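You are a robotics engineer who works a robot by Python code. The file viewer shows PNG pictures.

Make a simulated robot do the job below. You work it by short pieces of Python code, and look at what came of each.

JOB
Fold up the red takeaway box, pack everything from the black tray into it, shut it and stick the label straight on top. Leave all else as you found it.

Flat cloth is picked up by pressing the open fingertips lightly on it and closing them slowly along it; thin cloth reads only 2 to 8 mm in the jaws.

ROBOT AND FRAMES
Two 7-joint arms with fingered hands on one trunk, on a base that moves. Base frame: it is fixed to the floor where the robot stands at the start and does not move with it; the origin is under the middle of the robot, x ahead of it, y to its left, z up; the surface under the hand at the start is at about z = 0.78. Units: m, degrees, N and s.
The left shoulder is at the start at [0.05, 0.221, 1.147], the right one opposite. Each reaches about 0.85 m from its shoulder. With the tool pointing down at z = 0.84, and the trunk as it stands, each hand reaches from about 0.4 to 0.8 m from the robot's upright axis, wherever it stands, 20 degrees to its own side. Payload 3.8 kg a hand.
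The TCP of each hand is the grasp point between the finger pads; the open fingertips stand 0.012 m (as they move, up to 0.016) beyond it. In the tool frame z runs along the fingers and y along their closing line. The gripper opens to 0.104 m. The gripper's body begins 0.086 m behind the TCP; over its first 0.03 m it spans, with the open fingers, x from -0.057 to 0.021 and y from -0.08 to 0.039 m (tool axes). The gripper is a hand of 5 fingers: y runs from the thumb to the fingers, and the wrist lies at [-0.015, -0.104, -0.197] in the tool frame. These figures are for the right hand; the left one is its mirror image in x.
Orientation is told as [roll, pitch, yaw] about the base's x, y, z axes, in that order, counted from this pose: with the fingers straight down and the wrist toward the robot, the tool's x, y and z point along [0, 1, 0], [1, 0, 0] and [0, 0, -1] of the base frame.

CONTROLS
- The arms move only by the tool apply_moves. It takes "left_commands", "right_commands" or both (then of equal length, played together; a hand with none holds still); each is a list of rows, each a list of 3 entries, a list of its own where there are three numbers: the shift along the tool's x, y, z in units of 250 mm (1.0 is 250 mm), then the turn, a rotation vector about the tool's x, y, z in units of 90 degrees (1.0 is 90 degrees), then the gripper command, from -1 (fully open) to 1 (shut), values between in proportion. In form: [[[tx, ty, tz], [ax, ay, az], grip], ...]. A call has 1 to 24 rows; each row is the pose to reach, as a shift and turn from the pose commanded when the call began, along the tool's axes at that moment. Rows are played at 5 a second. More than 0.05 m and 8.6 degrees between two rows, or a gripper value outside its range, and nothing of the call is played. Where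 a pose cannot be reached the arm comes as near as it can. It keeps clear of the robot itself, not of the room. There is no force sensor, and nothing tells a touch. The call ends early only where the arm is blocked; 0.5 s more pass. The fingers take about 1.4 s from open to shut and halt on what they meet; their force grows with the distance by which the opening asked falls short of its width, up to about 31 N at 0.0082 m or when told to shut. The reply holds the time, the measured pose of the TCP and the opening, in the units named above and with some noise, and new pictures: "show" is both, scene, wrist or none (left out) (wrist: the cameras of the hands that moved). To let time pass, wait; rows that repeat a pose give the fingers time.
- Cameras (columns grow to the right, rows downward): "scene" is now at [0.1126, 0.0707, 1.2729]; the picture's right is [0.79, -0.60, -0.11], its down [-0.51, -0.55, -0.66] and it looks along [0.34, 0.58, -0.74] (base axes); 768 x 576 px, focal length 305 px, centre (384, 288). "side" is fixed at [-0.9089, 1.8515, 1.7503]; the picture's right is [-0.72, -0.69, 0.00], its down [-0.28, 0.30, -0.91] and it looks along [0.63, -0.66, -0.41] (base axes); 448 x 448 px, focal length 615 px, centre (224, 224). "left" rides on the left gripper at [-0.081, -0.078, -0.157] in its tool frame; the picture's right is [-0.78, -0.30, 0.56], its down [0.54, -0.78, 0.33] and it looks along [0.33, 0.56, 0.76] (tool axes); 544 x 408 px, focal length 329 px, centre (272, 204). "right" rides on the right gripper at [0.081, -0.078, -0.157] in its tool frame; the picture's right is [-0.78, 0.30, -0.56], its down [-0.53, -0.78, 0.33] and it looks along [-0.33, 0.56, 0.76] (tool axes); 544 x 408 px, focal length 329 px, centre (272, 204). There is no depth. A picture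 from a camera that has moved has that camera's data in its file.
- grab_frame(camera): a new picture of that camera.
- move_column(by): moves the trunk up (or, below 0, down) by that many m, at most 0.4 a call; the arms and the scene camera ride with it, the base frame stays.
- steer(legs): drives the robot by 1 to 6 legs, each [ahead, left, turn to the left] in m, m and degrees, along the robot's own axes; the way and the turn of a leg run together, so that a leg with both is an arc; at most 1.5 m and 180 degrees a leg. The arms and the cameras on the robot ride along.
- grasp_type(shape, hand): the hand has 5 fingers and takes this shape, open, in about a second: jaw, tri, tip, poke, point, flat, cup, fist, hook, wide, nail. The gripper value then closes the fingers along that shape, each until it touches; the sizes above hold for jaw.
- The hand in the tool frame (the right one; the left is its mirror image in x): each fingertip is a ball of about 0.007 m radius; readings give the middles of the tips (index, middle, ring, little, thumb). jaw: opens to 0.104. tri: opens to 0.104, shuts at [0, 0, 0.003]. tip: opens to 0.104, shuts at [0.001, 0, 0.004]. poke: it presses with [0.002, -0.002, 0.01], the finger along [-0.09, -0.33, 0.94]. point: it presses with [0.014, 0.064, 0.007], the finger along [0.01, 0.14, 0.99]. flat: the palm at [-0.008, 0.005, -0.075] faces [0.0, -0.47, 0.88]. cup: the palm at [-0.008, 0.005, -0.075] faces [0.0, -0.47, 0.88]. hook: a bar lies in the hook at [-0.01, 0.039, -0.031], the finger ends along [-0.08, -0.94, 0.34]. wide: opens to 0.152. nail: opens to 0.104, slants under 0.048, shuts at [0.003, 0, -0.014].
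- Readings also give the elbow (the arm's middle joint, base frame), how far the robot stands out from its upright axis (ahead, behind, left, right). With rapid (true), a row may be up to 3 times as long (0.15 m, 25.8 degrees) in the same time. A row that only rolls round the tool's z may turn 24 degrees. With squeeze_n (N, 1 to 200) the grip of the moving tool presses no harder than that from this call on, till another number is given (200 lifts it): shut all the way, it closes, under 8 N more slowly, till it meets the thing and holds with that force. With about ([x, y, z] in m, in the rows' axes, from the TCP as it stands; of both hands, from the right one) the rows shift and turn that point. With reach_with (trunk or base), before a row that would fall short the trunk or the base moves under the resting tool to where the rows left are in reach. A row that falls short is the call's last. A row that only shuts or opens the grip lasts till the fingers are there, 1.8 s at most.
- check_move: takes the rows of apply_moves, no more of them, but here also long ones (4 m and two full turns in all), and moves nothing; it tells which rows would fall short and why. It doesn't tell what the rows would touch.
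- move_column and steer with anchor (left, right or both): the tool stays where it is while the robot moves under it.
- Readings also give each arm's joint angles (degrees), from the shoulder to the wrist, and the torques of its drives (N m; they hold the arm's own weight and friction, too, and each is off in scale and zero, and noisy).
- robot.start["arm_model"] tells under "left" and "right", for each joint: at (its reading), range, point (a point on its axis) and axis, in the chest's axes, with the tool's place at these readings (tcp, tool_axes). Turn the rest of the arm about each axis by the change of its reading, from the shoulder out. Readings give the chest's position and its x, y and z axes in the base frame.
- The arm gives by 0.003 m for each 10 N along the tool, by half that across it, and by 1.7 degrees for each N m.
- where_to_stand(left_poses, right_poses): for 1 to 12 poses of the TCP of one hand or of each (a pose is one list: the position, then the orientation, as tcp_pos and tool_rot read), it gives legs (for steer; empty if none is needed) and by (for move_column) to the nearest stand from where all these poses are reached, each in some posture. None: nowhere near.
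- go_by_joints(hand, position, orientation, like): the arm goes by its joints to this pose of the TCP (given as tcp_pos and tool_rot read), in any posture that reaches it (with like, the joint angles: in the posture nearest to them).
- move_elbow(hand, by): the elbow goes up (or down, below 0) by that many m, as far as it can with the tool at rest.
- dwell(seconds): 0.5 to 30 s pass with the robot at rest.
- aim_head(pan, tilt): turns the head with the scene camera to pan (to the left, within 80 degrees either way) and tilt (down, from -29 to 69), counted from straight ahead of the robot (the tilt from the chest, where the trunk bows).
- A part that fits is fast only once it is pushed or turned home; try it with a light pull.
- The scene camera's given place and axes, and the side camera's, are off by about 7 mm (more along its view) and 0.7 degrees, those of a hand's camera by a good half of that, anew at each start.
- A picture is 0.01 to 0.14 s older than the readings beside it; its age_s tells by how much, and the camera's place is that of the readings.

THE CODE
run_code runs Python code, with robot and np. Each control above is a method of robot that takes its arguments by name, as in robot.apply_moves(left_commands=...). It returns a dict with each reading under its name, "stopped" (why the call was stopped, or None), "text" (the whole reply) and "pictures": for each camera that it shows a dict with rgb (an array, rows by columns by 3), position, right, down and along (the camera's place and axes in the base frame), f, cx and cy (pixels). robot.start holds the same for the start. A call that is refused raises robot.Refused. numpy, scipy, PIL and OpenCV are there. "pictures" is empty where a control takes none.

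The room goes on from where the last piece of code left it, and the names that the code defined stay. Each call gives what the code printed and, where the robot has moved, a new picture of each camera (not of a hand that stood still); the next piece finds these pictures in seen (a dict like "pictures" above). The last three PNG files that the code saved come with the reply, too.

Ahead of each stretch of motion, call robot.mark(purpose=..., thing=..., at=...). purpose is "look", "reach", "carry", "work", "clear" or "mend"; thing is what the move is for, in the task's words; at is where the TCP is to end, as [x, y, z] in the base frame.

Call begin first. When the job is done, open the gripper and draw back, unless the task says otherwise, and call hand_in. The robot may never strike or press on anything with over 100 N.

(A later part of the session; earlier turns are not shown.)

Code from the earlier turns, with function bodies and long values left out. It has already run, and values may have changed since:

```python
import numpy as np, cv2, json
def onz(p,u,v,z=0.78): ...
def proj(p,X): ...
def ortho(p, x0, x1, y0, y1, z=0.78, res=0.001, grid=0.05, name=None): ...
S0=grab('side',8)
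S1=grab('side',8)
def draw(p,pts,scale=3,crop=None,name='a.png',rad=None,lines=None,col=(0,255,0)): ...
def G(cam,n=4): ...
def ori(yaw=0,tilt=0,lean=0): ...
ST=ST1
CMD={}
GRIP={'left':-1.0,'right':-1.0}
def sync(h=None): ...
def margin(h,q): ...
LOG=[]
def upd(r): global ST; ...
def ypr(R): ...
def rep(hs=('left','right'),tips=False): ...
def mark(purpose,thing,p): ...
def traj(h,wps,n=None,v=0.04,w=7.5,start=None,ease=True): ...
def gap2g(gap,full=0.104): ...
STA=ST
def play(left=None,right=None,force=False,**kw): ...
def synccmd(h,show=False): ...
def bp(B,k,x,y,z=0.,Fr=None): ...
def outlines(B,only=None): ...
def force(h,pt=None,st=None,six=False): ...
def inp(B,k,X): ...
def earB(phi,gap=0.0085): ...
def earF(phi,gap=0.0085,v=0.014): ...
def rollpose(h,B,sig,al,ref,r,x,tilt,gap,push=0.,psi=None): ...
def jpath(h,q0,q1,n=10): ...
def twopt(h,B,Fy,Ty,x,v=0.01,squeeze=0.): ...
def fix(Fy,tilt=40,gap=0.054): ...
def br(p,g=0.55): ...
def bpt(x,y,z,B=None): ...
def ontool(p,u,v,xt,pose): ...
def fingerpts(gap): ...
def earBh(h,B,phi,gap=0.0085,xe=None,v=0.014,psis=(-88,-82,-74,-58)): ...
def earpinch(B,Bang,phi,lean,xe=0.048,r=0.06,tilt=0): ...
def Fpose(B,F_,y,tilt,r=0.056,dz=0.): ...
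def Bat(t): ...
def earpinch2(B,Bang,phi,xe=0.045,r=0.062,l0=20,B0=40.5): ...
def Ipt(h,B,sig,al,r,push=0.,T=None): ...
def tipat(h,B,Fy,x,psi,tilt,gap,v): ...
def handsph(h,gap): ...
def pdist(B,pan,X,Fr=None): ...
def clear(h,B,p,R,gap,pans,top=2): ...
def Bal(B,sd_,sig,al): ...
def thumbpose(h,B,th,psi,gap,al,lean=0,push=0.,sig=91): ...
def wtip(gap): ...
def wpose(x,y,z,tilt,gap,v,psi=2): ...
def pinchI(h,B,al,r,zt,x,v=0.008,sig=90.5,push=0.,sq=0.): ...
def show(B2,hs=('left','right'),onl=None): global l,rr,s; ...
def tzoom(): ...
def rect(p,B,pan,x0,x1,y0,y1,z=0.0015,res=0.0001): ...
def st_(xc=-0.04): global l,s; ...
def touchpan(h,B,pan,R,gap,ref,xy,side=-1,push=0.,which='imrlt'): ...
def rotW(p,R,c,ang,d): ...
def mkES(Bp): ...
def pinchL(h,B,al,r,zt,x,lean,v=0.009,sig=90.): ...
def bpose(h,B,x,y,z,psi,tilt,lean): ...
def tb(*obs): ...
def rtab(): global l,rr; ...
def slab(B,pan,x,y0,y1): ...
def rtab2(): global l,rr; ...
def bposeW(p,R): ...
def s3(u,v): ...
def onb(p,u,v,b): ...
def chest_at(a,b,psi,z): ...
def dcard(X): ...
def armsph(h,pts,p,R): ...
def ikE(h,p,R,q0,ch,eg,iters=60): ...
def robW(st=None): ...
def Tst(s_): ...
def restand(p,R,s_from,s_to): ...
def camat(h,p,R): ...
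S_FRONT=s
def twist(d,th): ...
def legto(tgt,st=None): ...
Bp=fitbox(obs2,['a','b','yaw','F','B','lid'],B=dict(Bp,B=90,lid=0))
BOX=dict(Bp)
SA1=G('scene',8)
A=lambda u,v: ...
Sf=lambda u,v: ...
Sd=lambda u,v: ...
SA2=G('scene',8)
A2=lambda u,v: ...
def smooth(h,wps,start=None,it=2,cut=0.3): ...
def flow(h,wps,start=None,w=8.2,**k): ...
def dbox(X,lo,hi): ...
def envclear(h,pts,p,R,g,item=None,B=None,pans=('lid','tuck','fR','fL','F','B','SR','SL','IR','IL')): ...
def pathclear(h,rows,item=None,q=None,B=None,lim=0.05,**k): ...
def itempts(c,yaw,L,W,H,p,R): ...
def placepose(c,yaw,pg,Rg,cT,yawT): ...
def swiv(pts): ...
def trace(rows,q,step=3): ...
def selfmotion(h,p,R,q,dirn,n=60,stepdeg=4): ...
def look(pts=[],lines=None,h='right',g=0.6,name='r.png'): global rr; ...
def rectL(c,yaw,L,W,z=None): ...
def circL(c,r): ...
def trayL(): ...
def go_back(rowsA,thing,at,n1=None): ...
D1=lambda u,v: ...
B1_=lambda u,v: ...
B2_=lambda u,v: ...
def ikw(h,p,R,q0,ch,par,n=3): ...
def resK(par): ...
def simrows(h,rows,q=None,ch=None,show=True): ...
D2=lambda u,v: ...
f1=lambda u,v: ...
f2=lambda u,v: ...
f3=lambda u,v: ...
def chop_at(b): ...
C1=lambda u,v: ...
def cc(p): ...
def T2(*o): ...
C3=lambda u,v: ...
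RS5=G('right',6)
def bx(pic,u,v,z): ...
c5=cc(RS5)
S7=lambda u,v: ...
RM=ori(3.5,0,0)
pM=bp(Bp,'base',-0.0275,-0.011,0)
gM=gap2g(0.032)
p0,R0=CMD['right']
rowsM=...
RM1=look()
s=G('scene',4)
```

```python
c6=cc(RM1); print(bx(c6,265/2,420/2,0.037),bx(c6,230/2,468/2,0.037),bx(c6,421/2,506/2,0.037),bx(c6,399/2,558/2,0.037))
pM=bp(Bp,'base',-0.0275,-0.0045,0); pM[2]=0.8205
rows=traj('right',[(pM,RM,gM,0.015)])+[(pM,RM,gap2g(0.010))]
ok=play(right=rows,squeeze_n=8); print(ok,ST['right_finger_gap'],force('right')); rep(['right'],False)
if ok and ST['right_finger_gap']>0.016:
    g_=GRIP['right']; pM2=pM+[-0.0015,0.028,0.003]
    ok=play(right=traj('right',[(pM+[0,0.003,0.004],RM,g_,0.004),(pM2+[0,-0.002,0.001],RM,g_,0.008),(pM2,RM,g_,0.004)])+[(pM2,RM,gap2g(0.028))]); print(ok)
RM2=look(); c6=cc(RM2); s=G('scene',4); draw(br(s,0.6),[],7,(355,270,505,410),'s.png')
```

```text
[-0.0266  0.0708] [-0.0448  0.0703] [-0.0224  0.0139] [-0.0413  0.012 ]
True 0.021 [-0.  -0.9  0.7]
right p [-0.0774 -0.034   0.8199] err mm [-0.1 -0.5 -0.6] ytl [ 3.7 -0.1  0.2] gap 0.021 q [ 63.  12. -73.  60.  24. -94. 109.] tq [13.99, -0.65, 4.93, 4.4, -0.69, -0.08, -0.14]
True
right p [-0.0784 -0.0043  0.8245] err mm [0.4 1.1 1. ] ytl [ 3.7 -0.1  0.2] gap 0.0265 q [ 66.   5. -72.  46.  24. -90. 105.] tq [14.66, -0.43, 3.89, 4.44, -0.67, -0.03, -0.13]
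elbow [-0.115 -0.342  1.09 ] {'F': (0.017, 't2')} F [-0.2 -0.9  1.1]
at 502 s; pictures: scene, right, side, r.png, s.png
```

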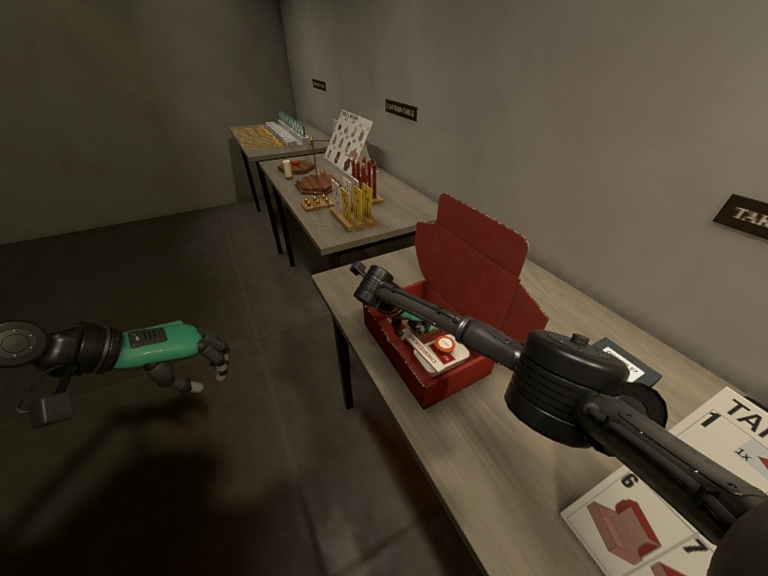

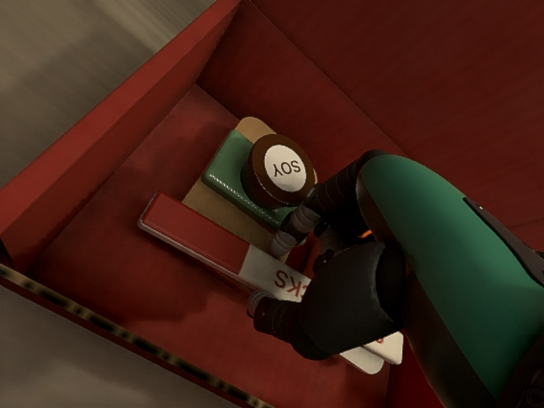

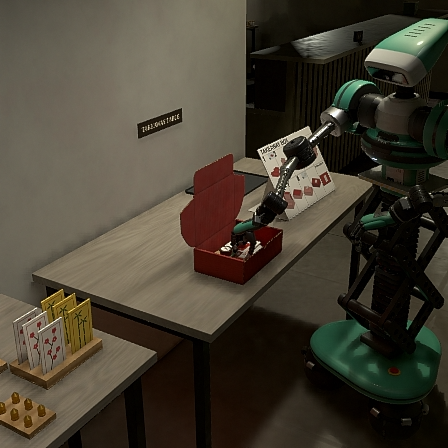

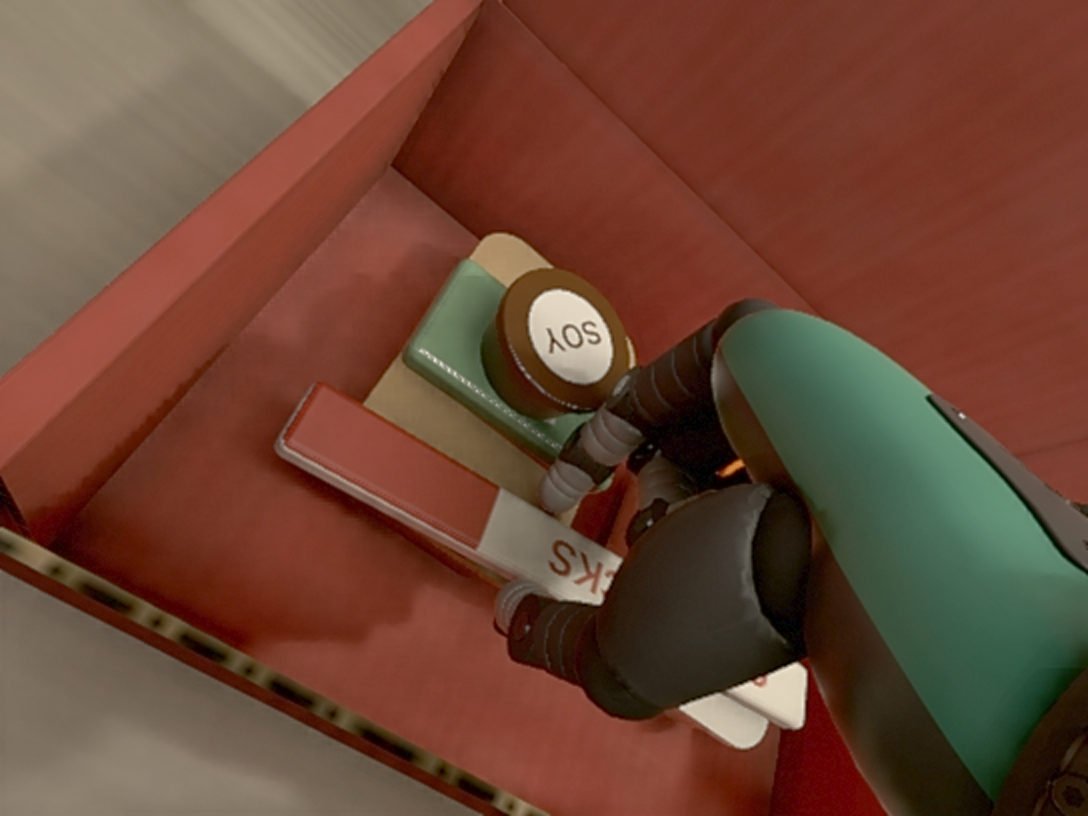

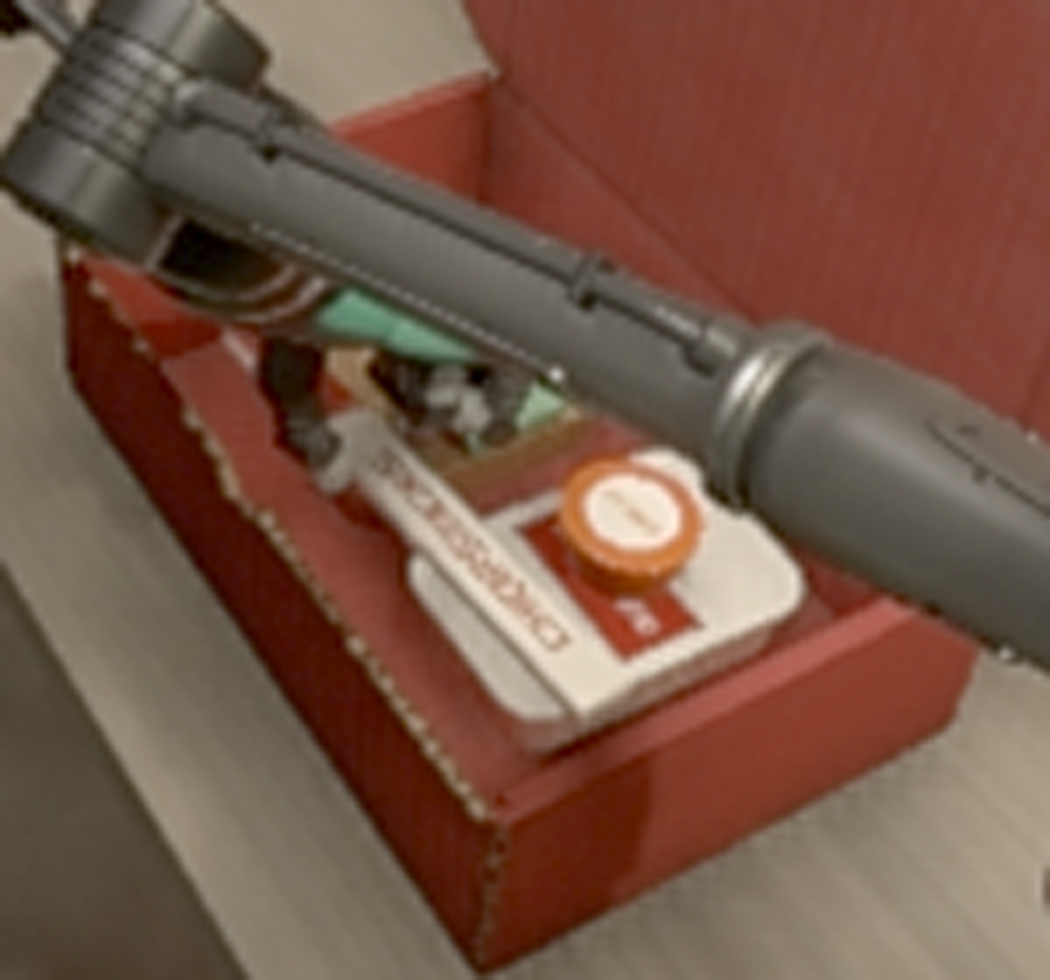

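```python
c6=cc(RM2); print('chop ends',bx(c6,317/2,383/2,0.037),bx(c6,806/2,722/2,0.037))
draw(br(SA2,0.8),[],10,(555,330,670,425),'s.png')
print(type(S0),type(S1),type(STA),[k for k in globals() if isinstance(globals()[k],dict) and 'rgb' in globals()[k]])
for k in [k for k in globals() if isinstance(globals()[k],dict) and 'rgb' in globals()[k] and 'position' in globals()[k]]:
    p=globals()[k]
    try:
        X=np.array([0.22,-0.30,0.84]); u=proj(p,X); d=(X-p['position'])
        if d@p['along']>0 and 0<u[0]<p['rgb'].shape[1] and 0<u[1]<p['rgb'].shape[0]: print(k,u.round(),np.linalg.norm(d).round(2),p['position'].round(2))
    except Exception as e: pass
```

```text
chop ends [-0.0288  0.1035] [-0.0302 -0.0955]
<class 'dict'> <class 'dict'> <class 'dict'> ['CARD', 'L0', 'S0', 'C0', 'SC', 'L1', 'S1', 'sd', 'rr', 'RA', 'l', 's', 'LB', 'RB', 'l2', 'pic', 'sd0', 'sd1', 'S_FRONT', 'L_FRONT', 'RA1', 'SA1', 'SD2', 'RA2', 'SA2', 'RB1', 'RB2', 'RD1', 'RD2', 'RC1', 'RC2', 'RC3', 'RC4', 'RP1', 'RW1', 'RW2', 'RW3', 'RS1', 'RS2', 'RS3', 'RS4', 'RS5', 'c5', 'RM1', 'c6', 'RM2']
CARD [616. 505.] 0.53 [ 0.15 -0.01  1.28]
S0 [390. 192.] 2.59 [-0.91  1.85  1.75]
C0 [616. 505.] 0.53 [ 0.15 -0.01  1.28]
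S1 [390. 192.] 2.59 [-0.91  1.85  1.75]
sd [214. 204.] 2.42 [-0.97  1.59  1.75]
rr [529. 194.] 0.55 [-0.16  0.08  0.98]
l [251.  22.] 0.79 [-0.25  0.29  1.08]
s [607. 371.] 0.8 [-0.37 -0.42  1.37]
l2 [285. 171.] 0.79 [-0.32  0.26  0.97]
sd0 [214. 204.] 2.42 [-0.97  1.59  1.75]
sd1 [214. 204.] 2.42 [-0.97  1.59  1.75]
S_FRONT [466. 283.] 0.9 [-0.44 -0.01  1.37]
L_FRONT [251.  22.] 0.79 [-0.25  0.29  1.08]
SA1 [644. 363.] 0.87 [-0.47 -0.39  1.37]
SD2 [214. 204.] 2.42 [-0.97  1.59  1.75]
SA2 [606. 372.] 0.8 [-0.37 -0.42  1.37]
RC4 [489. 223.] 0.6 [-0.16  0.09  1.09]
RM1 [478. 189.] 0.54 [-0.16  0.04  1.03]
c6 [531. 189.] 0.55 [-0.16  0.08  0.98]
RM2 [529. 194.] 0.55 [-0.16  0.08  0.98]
at 502 s; pictures: s.png
```

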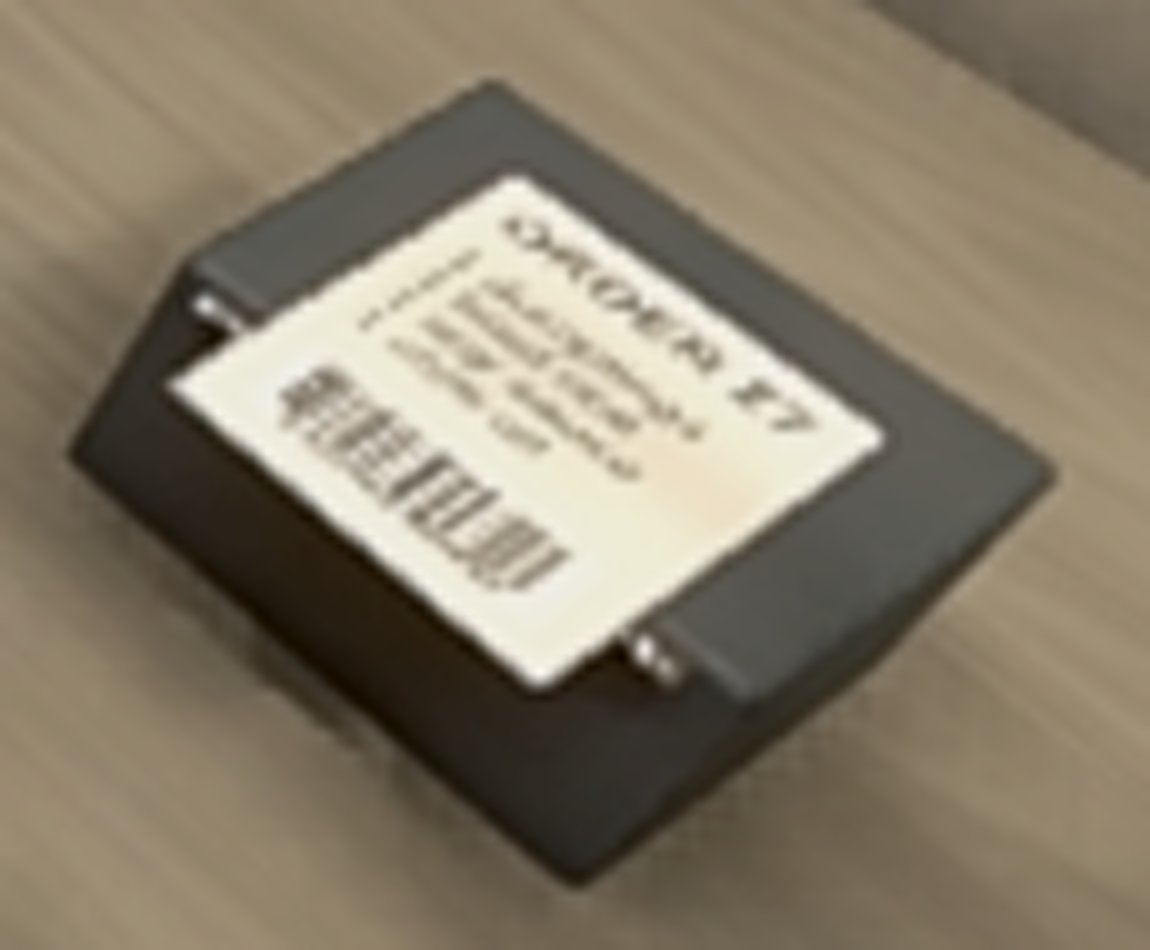

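```python
import inspect
s=G('scene',3); sd=G('side',3); rr=G('right',3)
draw(br(s,0.75),[],1.5,None,'s.png',lines=outlines(BOX,['lid','tuck','fL','fR','B','F']))
draw(br(sd,0.75),[],2,None,'sd.png')
draw(br(rr,0.6),[],2,None,'r.png')
rep(); print(robW())
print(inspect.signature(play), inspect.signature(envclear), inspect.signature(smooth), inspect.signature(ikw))
print(ST['text'])
```

```text
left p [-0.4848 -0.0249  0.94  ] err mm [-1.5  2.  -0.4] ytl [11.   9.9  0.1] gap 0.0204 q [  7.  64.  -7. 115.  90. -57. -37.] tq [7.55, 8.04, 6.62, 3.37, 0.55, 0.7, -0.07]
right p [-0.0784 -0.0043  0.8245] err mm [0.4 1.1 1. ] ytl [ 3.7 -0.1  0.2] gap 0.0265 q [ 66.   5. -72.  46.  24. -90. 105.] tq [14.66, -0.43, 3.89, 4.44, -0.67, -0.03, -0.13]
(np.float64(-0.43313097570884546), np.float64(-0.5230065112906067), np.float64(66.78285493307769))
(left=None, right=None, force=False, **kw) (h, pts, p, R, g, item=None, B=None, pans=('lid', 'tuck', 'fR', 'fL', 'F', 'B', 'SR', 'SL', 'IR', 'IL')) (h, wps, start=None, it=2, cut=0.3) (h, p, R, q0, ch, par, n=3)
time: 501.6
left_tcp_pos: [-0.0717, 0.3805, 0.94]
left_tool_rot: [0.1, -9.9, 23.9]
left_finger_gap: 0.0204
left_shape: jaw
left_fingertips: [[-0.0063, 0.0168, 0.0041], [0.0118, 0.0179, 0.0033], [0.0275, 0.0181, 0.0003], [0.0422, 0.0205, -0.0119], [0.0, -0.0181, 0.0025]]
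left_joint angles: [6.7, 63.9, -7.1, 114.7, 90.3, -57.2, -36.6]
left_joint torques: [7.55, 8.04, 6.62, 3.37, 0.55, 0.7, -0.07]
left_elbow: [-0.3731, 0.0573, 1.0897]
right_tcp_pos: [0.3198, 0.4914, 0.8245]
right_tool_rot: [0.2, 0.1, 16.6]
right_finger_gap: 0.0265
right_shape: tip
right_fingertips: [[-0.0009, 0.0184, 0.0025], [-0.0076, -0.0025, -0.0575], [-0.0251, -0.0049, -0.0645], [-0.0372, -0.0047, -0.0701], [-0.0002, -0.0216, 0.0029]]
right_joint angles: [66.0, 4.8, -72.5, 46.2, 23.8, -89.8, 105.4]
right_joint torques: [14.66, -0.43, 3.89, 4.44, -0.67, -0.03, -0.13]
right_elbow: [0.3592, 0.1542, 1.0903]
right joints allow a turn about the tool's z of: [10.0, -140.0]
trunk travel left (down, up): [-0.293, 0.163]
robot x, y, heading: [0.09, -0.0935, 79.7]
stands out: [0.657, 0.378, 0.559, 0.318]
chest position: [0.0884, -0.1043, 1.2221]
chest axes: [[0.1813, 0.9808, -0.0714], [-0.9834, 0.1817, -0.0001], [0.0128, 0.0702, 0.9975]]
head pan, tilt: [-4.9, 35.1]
at 502 s; pictures: s.png, sd.png, r.png
```

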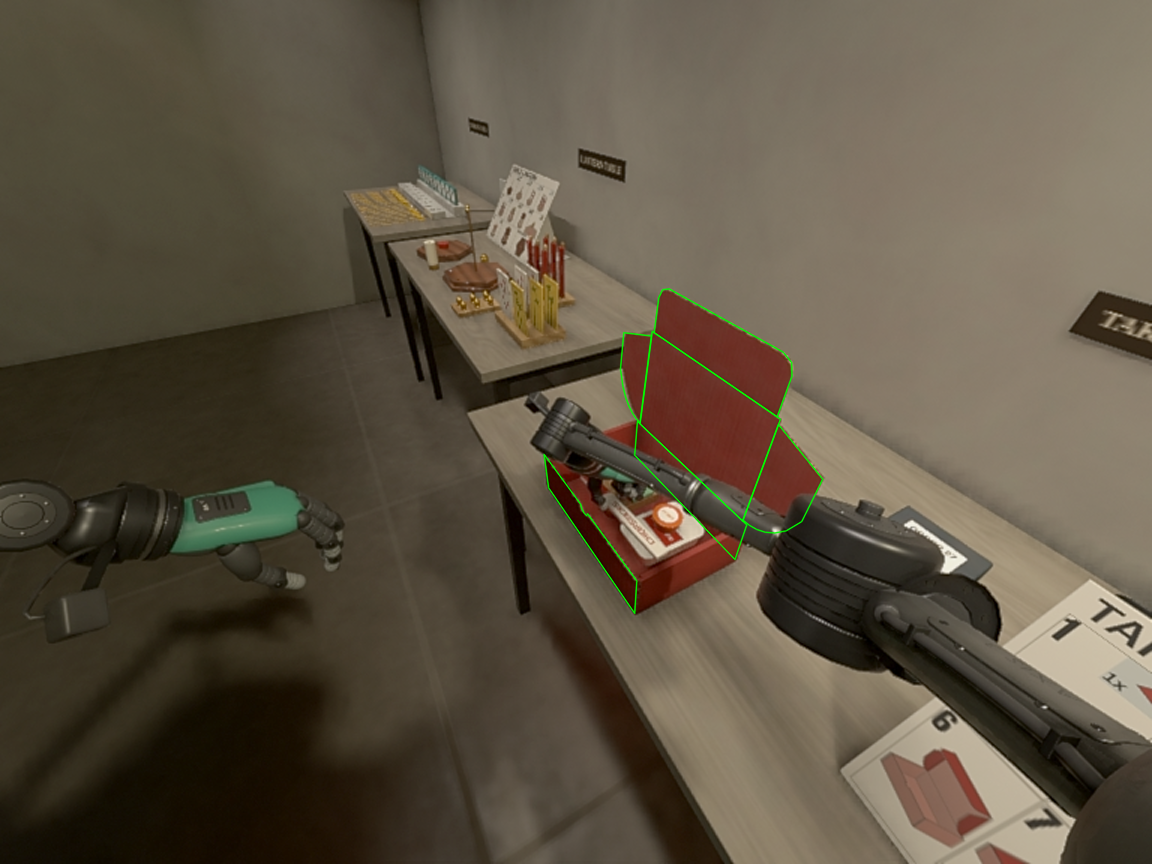

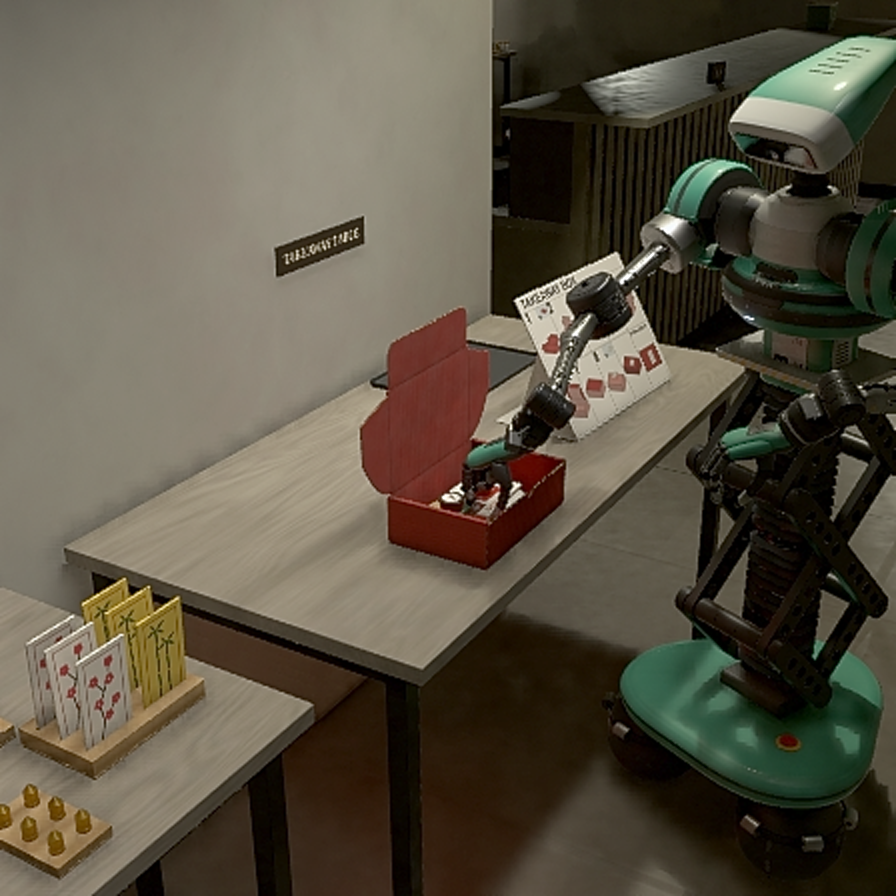

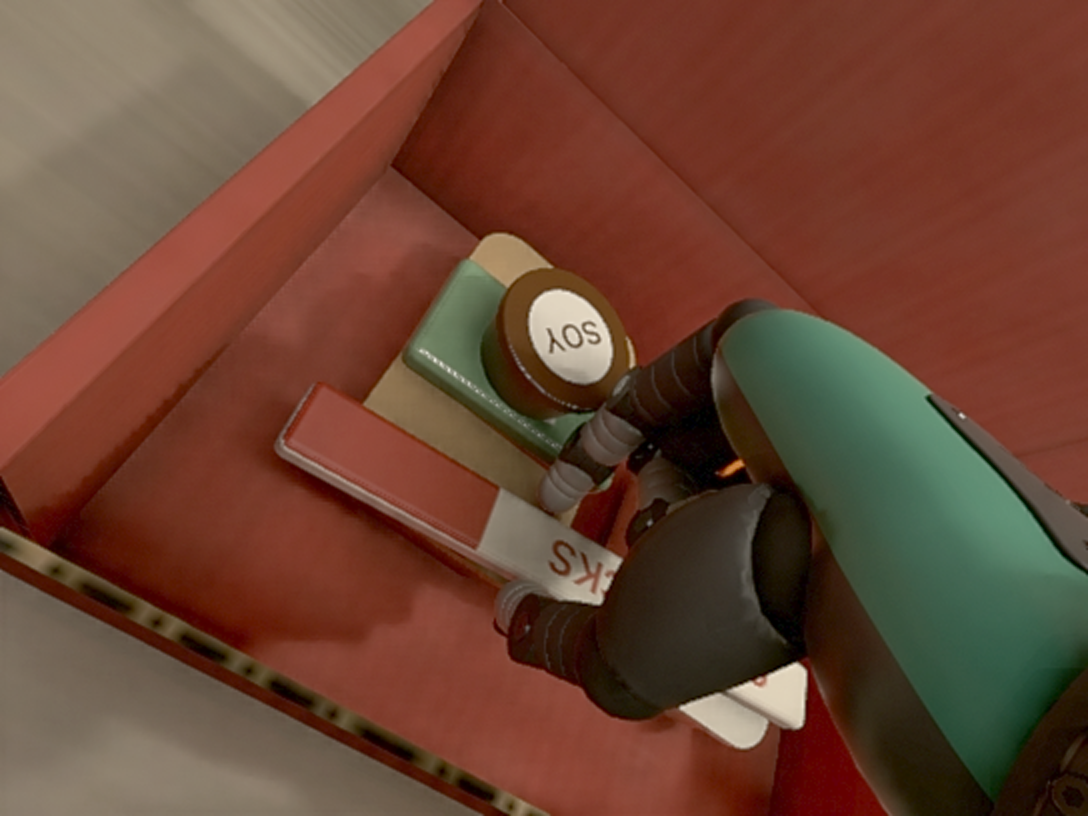

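```python
for L_ in LOG[::-1]:
    if L_.get('right_shape')=='tri' or L_.get('left_shape')=='tri':
        h='right' if L_.get('right_shape')=='tri' else 'left'; print(h,L_['time'],L_[h+'_finger_gap'],L_[h+'_fingertips']); break
else: print('no tri in log')
print([ (j['range']) for j in robot.start['arm_model']['right']['joints']] if 'joints' in robot.start['arm_model']['right'] else robot.start['arm_model']['right'])
def lidB(th,tau=None,phi=None,B=None):
    B=dict(B or BOX); B['lid']=th+90-B['B']
    if tau is not None: B['tuck']=tau
    if phi is not None: B['fL']=B['fR']=phi
    return B
def tuckpose(th,tau,tilt,e=0.052,y=0.0,yaw=0,B=None):
    Bq=lidB(th,tau,None,B); R=ori(Bq['yaw']+yaw,tilt,0); return bp(Bq,'tuck',e,y)-R@[0,0,0.003],R
STAND=(-0.56,-0.03,0.)
chF=chest_at(*STAND,1.225)
cur=robW()
seq=[(-0.7,0,12),(8,12,26),(8,30,42),(2,60,62),(-5,90,78),(-10,112,90),(-12,128,98)]
p0,R0=tuckpose(*seq[0])
pre=(np.array([-0.13,-0.04,1.15]),ori(0,15,0))
pc,Rc=restand(*pre,STAND,cur); print(pc,ypr(Rc))
P,R=CMD['right']
rows=flow('right',[(P+[0,0,0.04],R,None,0.02),(P+[-0.005,0,0.115],R,None,0.04),(P+[-0.07,-0.04,0.22],ori(28,8,0),None,0.045),(pc,Rc,None,0.045)])
q1=pathclear('right',rows,B=BOX,lim=0.09)
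rows2=traj('right',[(p0+[-0.02,0,0.06],R0,None),(p0,R0,None)]+[tuckpose(*k)+(1,0.02) for k in seq[1:]],start=pre+(0,))
out=simrows('right',rows2,q=q1,ch=chF)
for (q_,pts),(p,R,g) in list(zip(out,rows2))[::2]: print(p.round(3),ypr(R),q_.round(0),'el',pts[3].round(2),'wr',pts[5].round(3))
```

```text
no tri in log
{'at': [85.74, 9.33, -71.46, 101.14, -137.49, 103.51, -102.51], 'range': [[-66.0, 170.0], [-23.0, 147.0], [-147.0, 147.0], [2.0, 144.0], [-164.0, 164.0], [-115.0, 115.0], [-172.0, 172.0]], 'point': [[0.0397, -0.1522, 0.0002], [0.0397, -0.2213, 0.0002], [0.1259, -0.2355, -0.0062], [0.3323, -0.2409, -0.0121], [0.3602, -0.1407, 0.0205], [0.3565, 0.071, 0.0905], [0.3954, 0.071, 0.0517]], 'axis': [[0.0, -1.0, -0.0001], [-0.0741, 0.0001, -0.9973], [0.9841, -0.1622, -0.0731], [0.0188, -0.3138, 0.9493], [-0.0165, 0.9492, 0.3141], [-0.6894, 0.2167, -0.6912], [0.7081, 0.0, -0.7061]], 'slides': [False, False, False, False, False, False, False], 'tcp': [0.4876, 0.086, -0.0901], 'tool_axes': [[0.0001, 1.0, 0.0001], [0.9901, -0.0001, 0.1405], [0.1405, 0.0, -0.9901]]}
[-0.2544 -0.1318  1.15  ] [66.8 15.   0. ]
right 13 rows worst [0.002 0.478] margin 2 q [  84.   26.  -64.  127.   39. -111.   77.] elbow [-0.01 -0.38  1.18]
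   wrist 0.33..0.59 max dq 10 {'lid': (0.064, 'r2', 0), 'F': (0.019, 't2', 0), 'B': (0.064, 'r2', 0), 'IL': (0.086, 'i3', 0)}
right 20 rows worst [0. 0.] margin 7 q [  63.   13. -106.   69.  -73.  -97.  127.] elbow [-0.28 -0.29  1.06]
[-0.109 -0.038  1.151] [ 0.  14.6 -0. ] [  84.   26.  -64.  124.   39. -108.   75.] el [-0.26 -0.36  1.19] wr [-0.26  -0.053  1.316]
[-0.032 -0.033  1.157] [ 0.2 13.1 -0. ] [ 86.  23. -65. 107.  39. -99.  67.] el [-0.25 -0.34  1.2 ] wr [-0.178 -0.048  1.325]
[ 0.029 -0.028  1.138] [ 0.2 12.   0. ] [ 86.  19. -66.  93.  38. -90.  61.] el [-0.25 -0.32  1.19] wr [-0.114 -0.044  1.31 ]
[ 0.029 -0.028  1.099] [ 0.2 15.9  0. ] [ 81.  22. -70.  97.  31. -86.  66.] el [-0.25 -0.33  1.17] wr [-0.126 -0.044  1.26 ]
[ 0.002 -0.029  1.096] [ 0.2 24.   0. ] [ 79.  26. -73. 108.  21. -87.  73.] el [-0.26 -0.35  1.16] wr [-0.174 -0.044  1.234]
[-0.015 -0.029  1.09 ] [ 0.2 36.9  0. ] [ 76.  29. -80. 117.   3. -88.  81.] el [-0.27 -0.37  1.15] wr [-0.217 -0.045  1.185]
[-0.018 -0.029  1.08 ] [ 0.2 51.3  0. ] [ 73.  30. -89. 118. -18. -87.  89.] el [-0.28 -0.37  1.13] wr [-0.237 -0.045  1.121]
[-0.012 -0.029  1.066] [ 0.2 65.8  0. ] [ 70.  29. -96. 112. -39. -88.  99.] el [-0.28 -0.36  1.11] wr [-0.234 -0.045  1.052]
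[ 0.004 -0.029  1.046] [ 0.2 80.3  0. ] [  67.   24. -102.   98.  -57.  -90.  110.] el [-0.28 -0.34  1.09] wr [-0.208 -0.044  0.977]
[ 0.023 -0.028  1.024] [ 0.2 94.7  0. ] [  64.   16. -106.   76.  -70.  -96.  124.] el [-0.28 -0.3   1.07] wr [-0.165 -0.044  0.903]
at 502 s; pictures: none, as the robot has not moved
```

```python
pre=(np.array([-0.105,-0.04,1.15]),ori(0,24,0))
pc,Rc=restand(*pre,STAND,cur); print(pc,ypr(Rc))
P,R=CMD['right']
rows=flow('right',[(P+[0,0,0.035],R,None,0.018),(P+[-0.005,0,0.115],R,None,0.04),(P+[-0.07,-0.04,0.22],ori(28,12,0),None,0.045),(pc,Rc,None,0.045)])
q1=pathclear('right',rows,B=BOX,lim=0.09)
if margin('right',q1)>4:
    mark('clear','chopsticks',pc)
    print(play(right=rows)); rep(['right'])
    s=G('scene',3); draw(br(s,0.75),[],3,(320,240,540,430),'s.png')
```

```text
[-0.2446 -0.1088  1.15  ] [66.8 24.   0. ]
right 13 rows worst [0.    0.078] margin 2 q [  85.   29.  -69.  128.   30. -106.   78.] elbow [-0.01 -0.38  1.19]
   wrist 0.33..0.59 max dq 10 {'lid': (0.064, 'r2', 0), 'F': (0.019, 't2', 0), 'B': (0.064, 'r2', 0), 'IL': (0.086, 'i3', 0)}
True
right p [-0.2443 -0.1103  1.1504] err mm [ 0.3 -1.5  0.4] ytl [66.9 24.5 -0.1] gap 0.0313 q [  86.   29.  -71.  128.   30. -105.   79.] tq [10.73, 0.9, 6.94, 2.02, -0.96, 0.42, -0.15]
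at 505 s; pictures: scene, right, side, s.png
```

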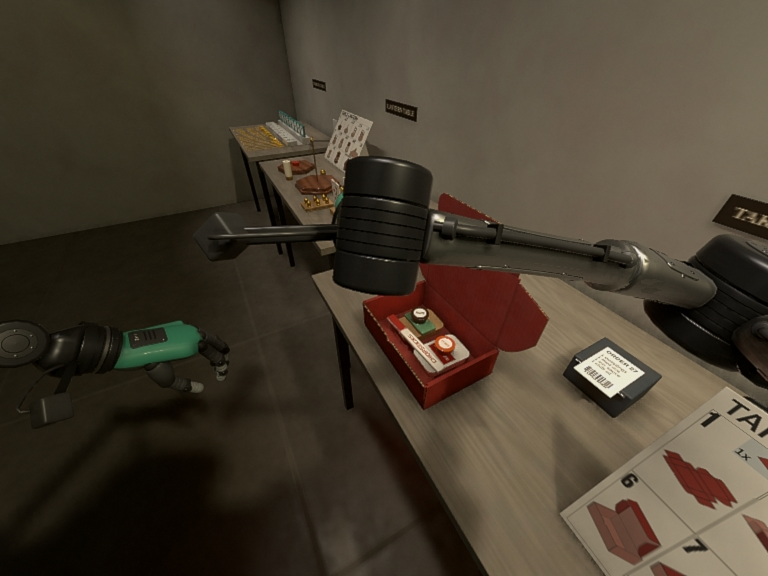

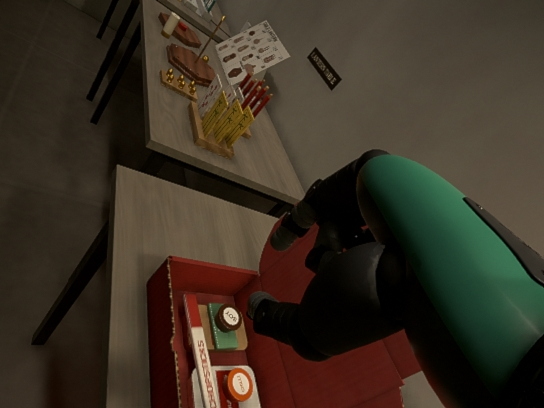

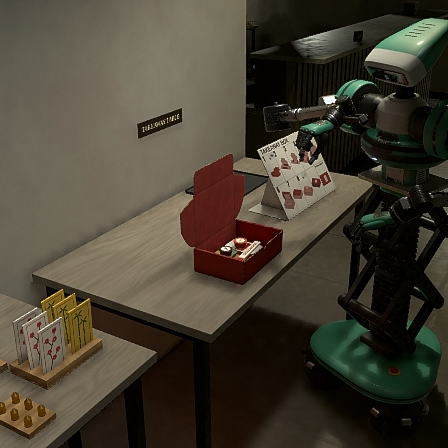

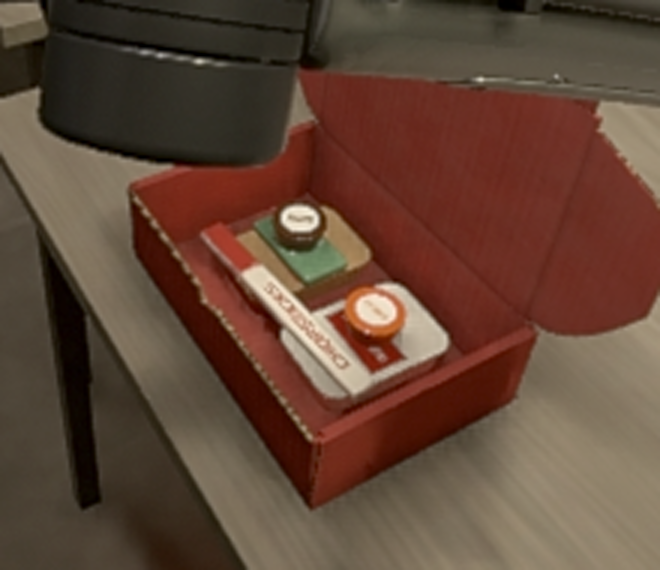

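```python
SL1=G('scene',10)
draw(br(SL1,0.7),[],9,(555,325,670,425),'s.png')
draw(br(SA1,0.7),[],8,(585,315,715,415),'a.png')
print(SL1['position'],SA1['position'],SA2['position'],S_FRONT['position'])
```

```text
[-0.3726 -0.4157  1.3694] [-0.4664 -0.3908  1.3716] [-0.3711 -0.417   1.3716] [-0.4428 -0.0107  1.3717]
at 505 s; pictures: s.png, a.png
```

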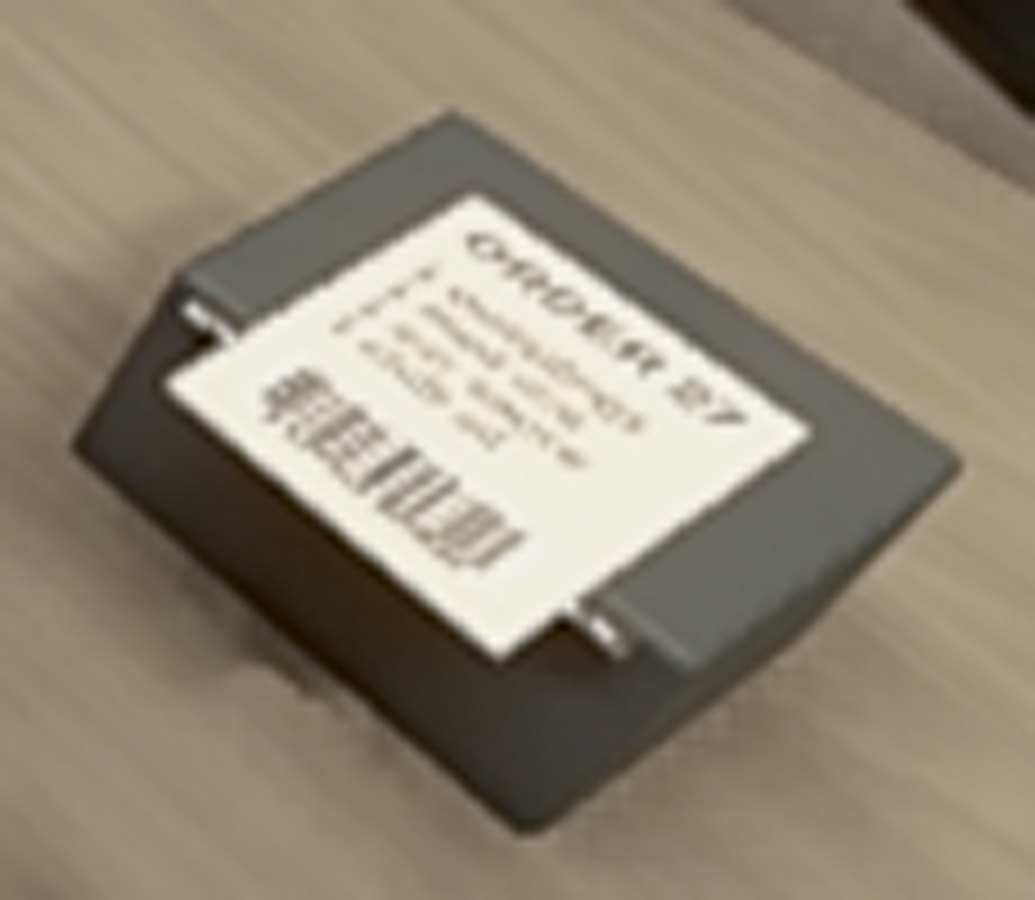

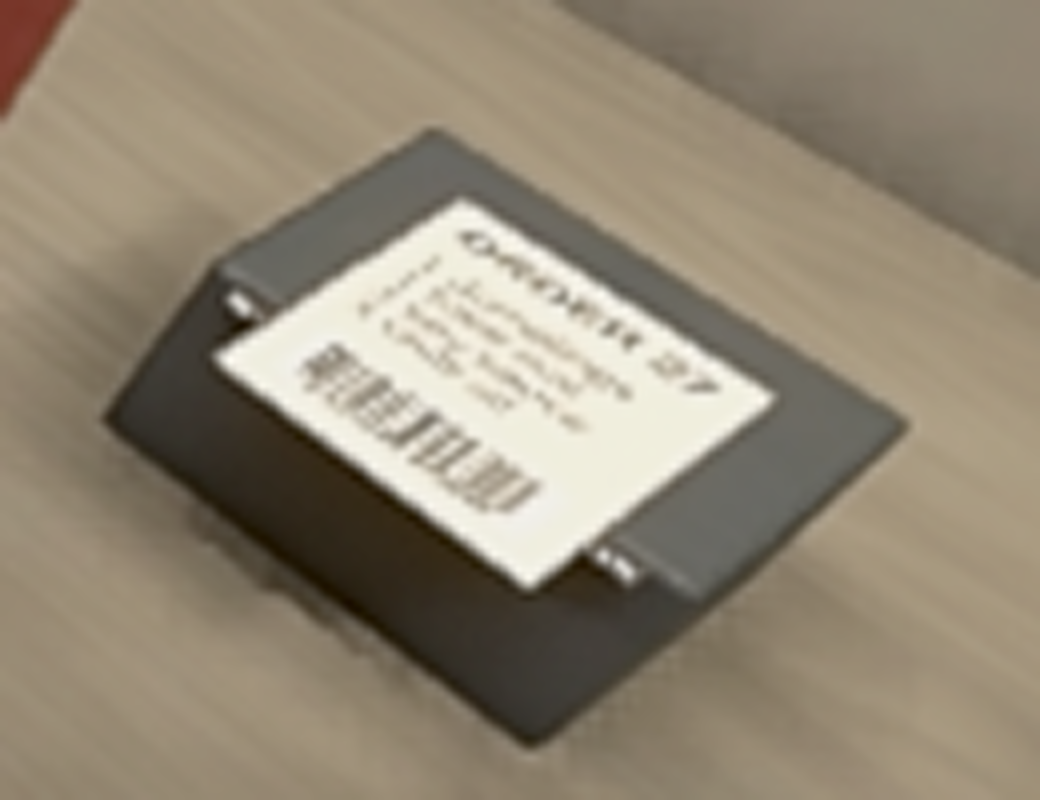

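```python
LP={'SL1':dict(crop=(555,325),sc=9,lab=[(476,192),(812,432),(499,660),(163,385)],top=[(453,108),(963,463),(692,668),(178,273)],bot=[(72,448),(528,838)]),
    'SA1':dict(crop=(585,315),sc=8,lab=[(462,197),(777,397),(531,591),(211,355)],top=[(435,127),(908,425),(700,600),(217,268)],bot=[(104,420),(533,748)])}
mark('reach','red takeaway box lid',pre[0])
leg=legto(STAND); print(leg)
r=upd(robot.steer(legs=[leg])); print(robW())
sync(); synccmd('left',True); synccmd('right',True); rep()
s=G('scene',4); draw(br(s,0.75),[],1.5,None,'s.png',lines=outlines(BOX,['lid','tuck','fL','fR','B','F']))
```

```text
[0.17514999470524287, 0.5098227373780926, -66.78285493307769]
(np.float64(-0.5563672548997521), np.float64(-0.031007700833527527), np.float64(-0.7171450669223223))
left cmd shift mm [-0.3 -0.8  0.5] [-56.3   9.9   0.3] rms 0.00047
right cmd shift mm [-0.6 -0.7  1.4] [-0.5 24.2  0.1] rms 0.00042
left p [-0.1147  0.2069  0.9402] err mm [ 0.3  0.8 -0.5] ytl [-56.6   9.9   0.2] gap 0.0204 q [  7.  64.  -7. 115.  90. -57. -37.] tq [7.5, 8.54, 6.65, 3.28, 0.6, 0.68, -0.1]
right p [-0.1003 -0.0471  1.1486] err mm [ 0.6  0.7 -1.4] ytl [-0.6 24.3  0. ] gap 0.0313 q [  86.   29.  -71.  128.   30. -105.   79.] tq [10.48, 0.62, 6.93, 1.67, -0.91, 0.3, -0.14]
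at 508 s; pictures: scene, right, left, side, s.png
```

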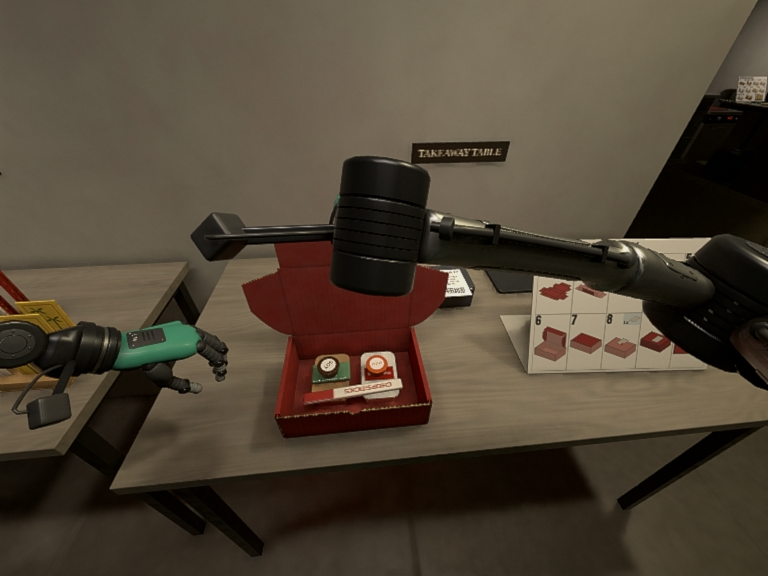

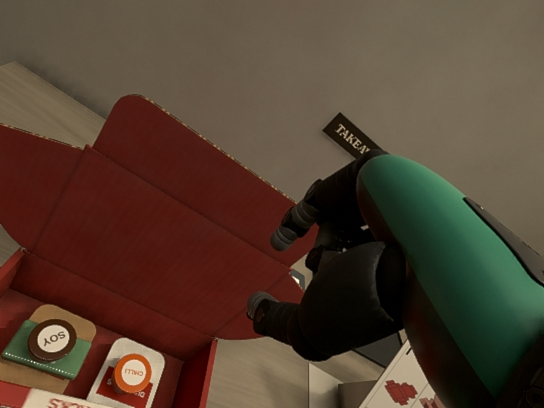

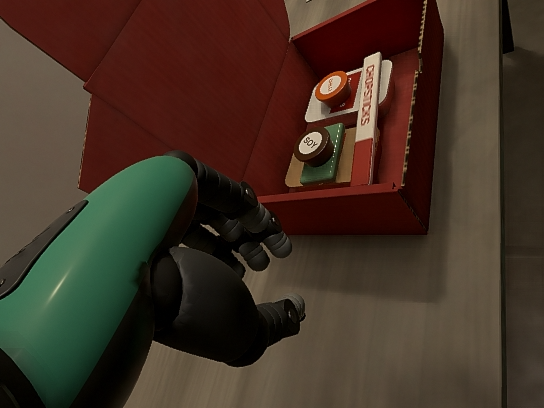

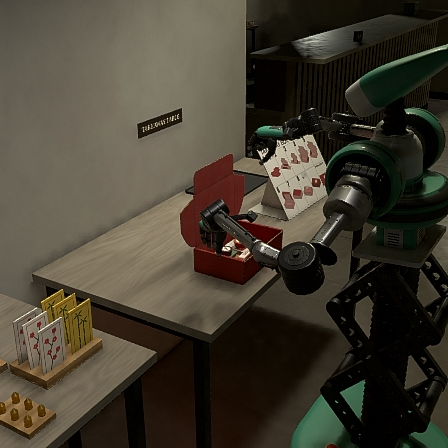

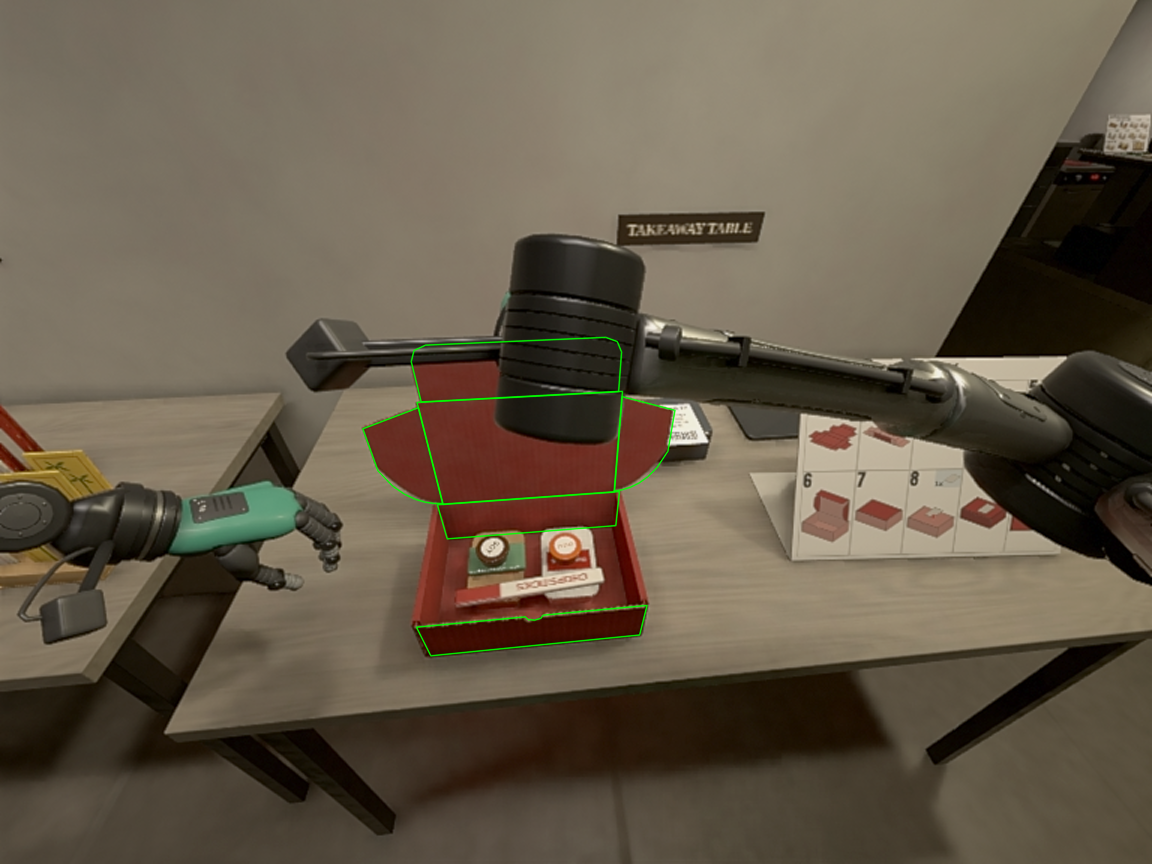

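```python
s=G('scene',8); l=G('left',4); rr=G('right',4); SF2=s
L=outlines(BOX,['lid','tuck','fL','fR','B','F'])
draw(br(l,0.6),[],2,None,'l.png',lines=L); draw(br(rr,0.6),[],2,None,'r.png',lines=L)
draw(br(s,0.8),[],6,(520,270,720,380),'s.png')
```

```text
at 508 s; pictures: l.png, r.png, s.png
```

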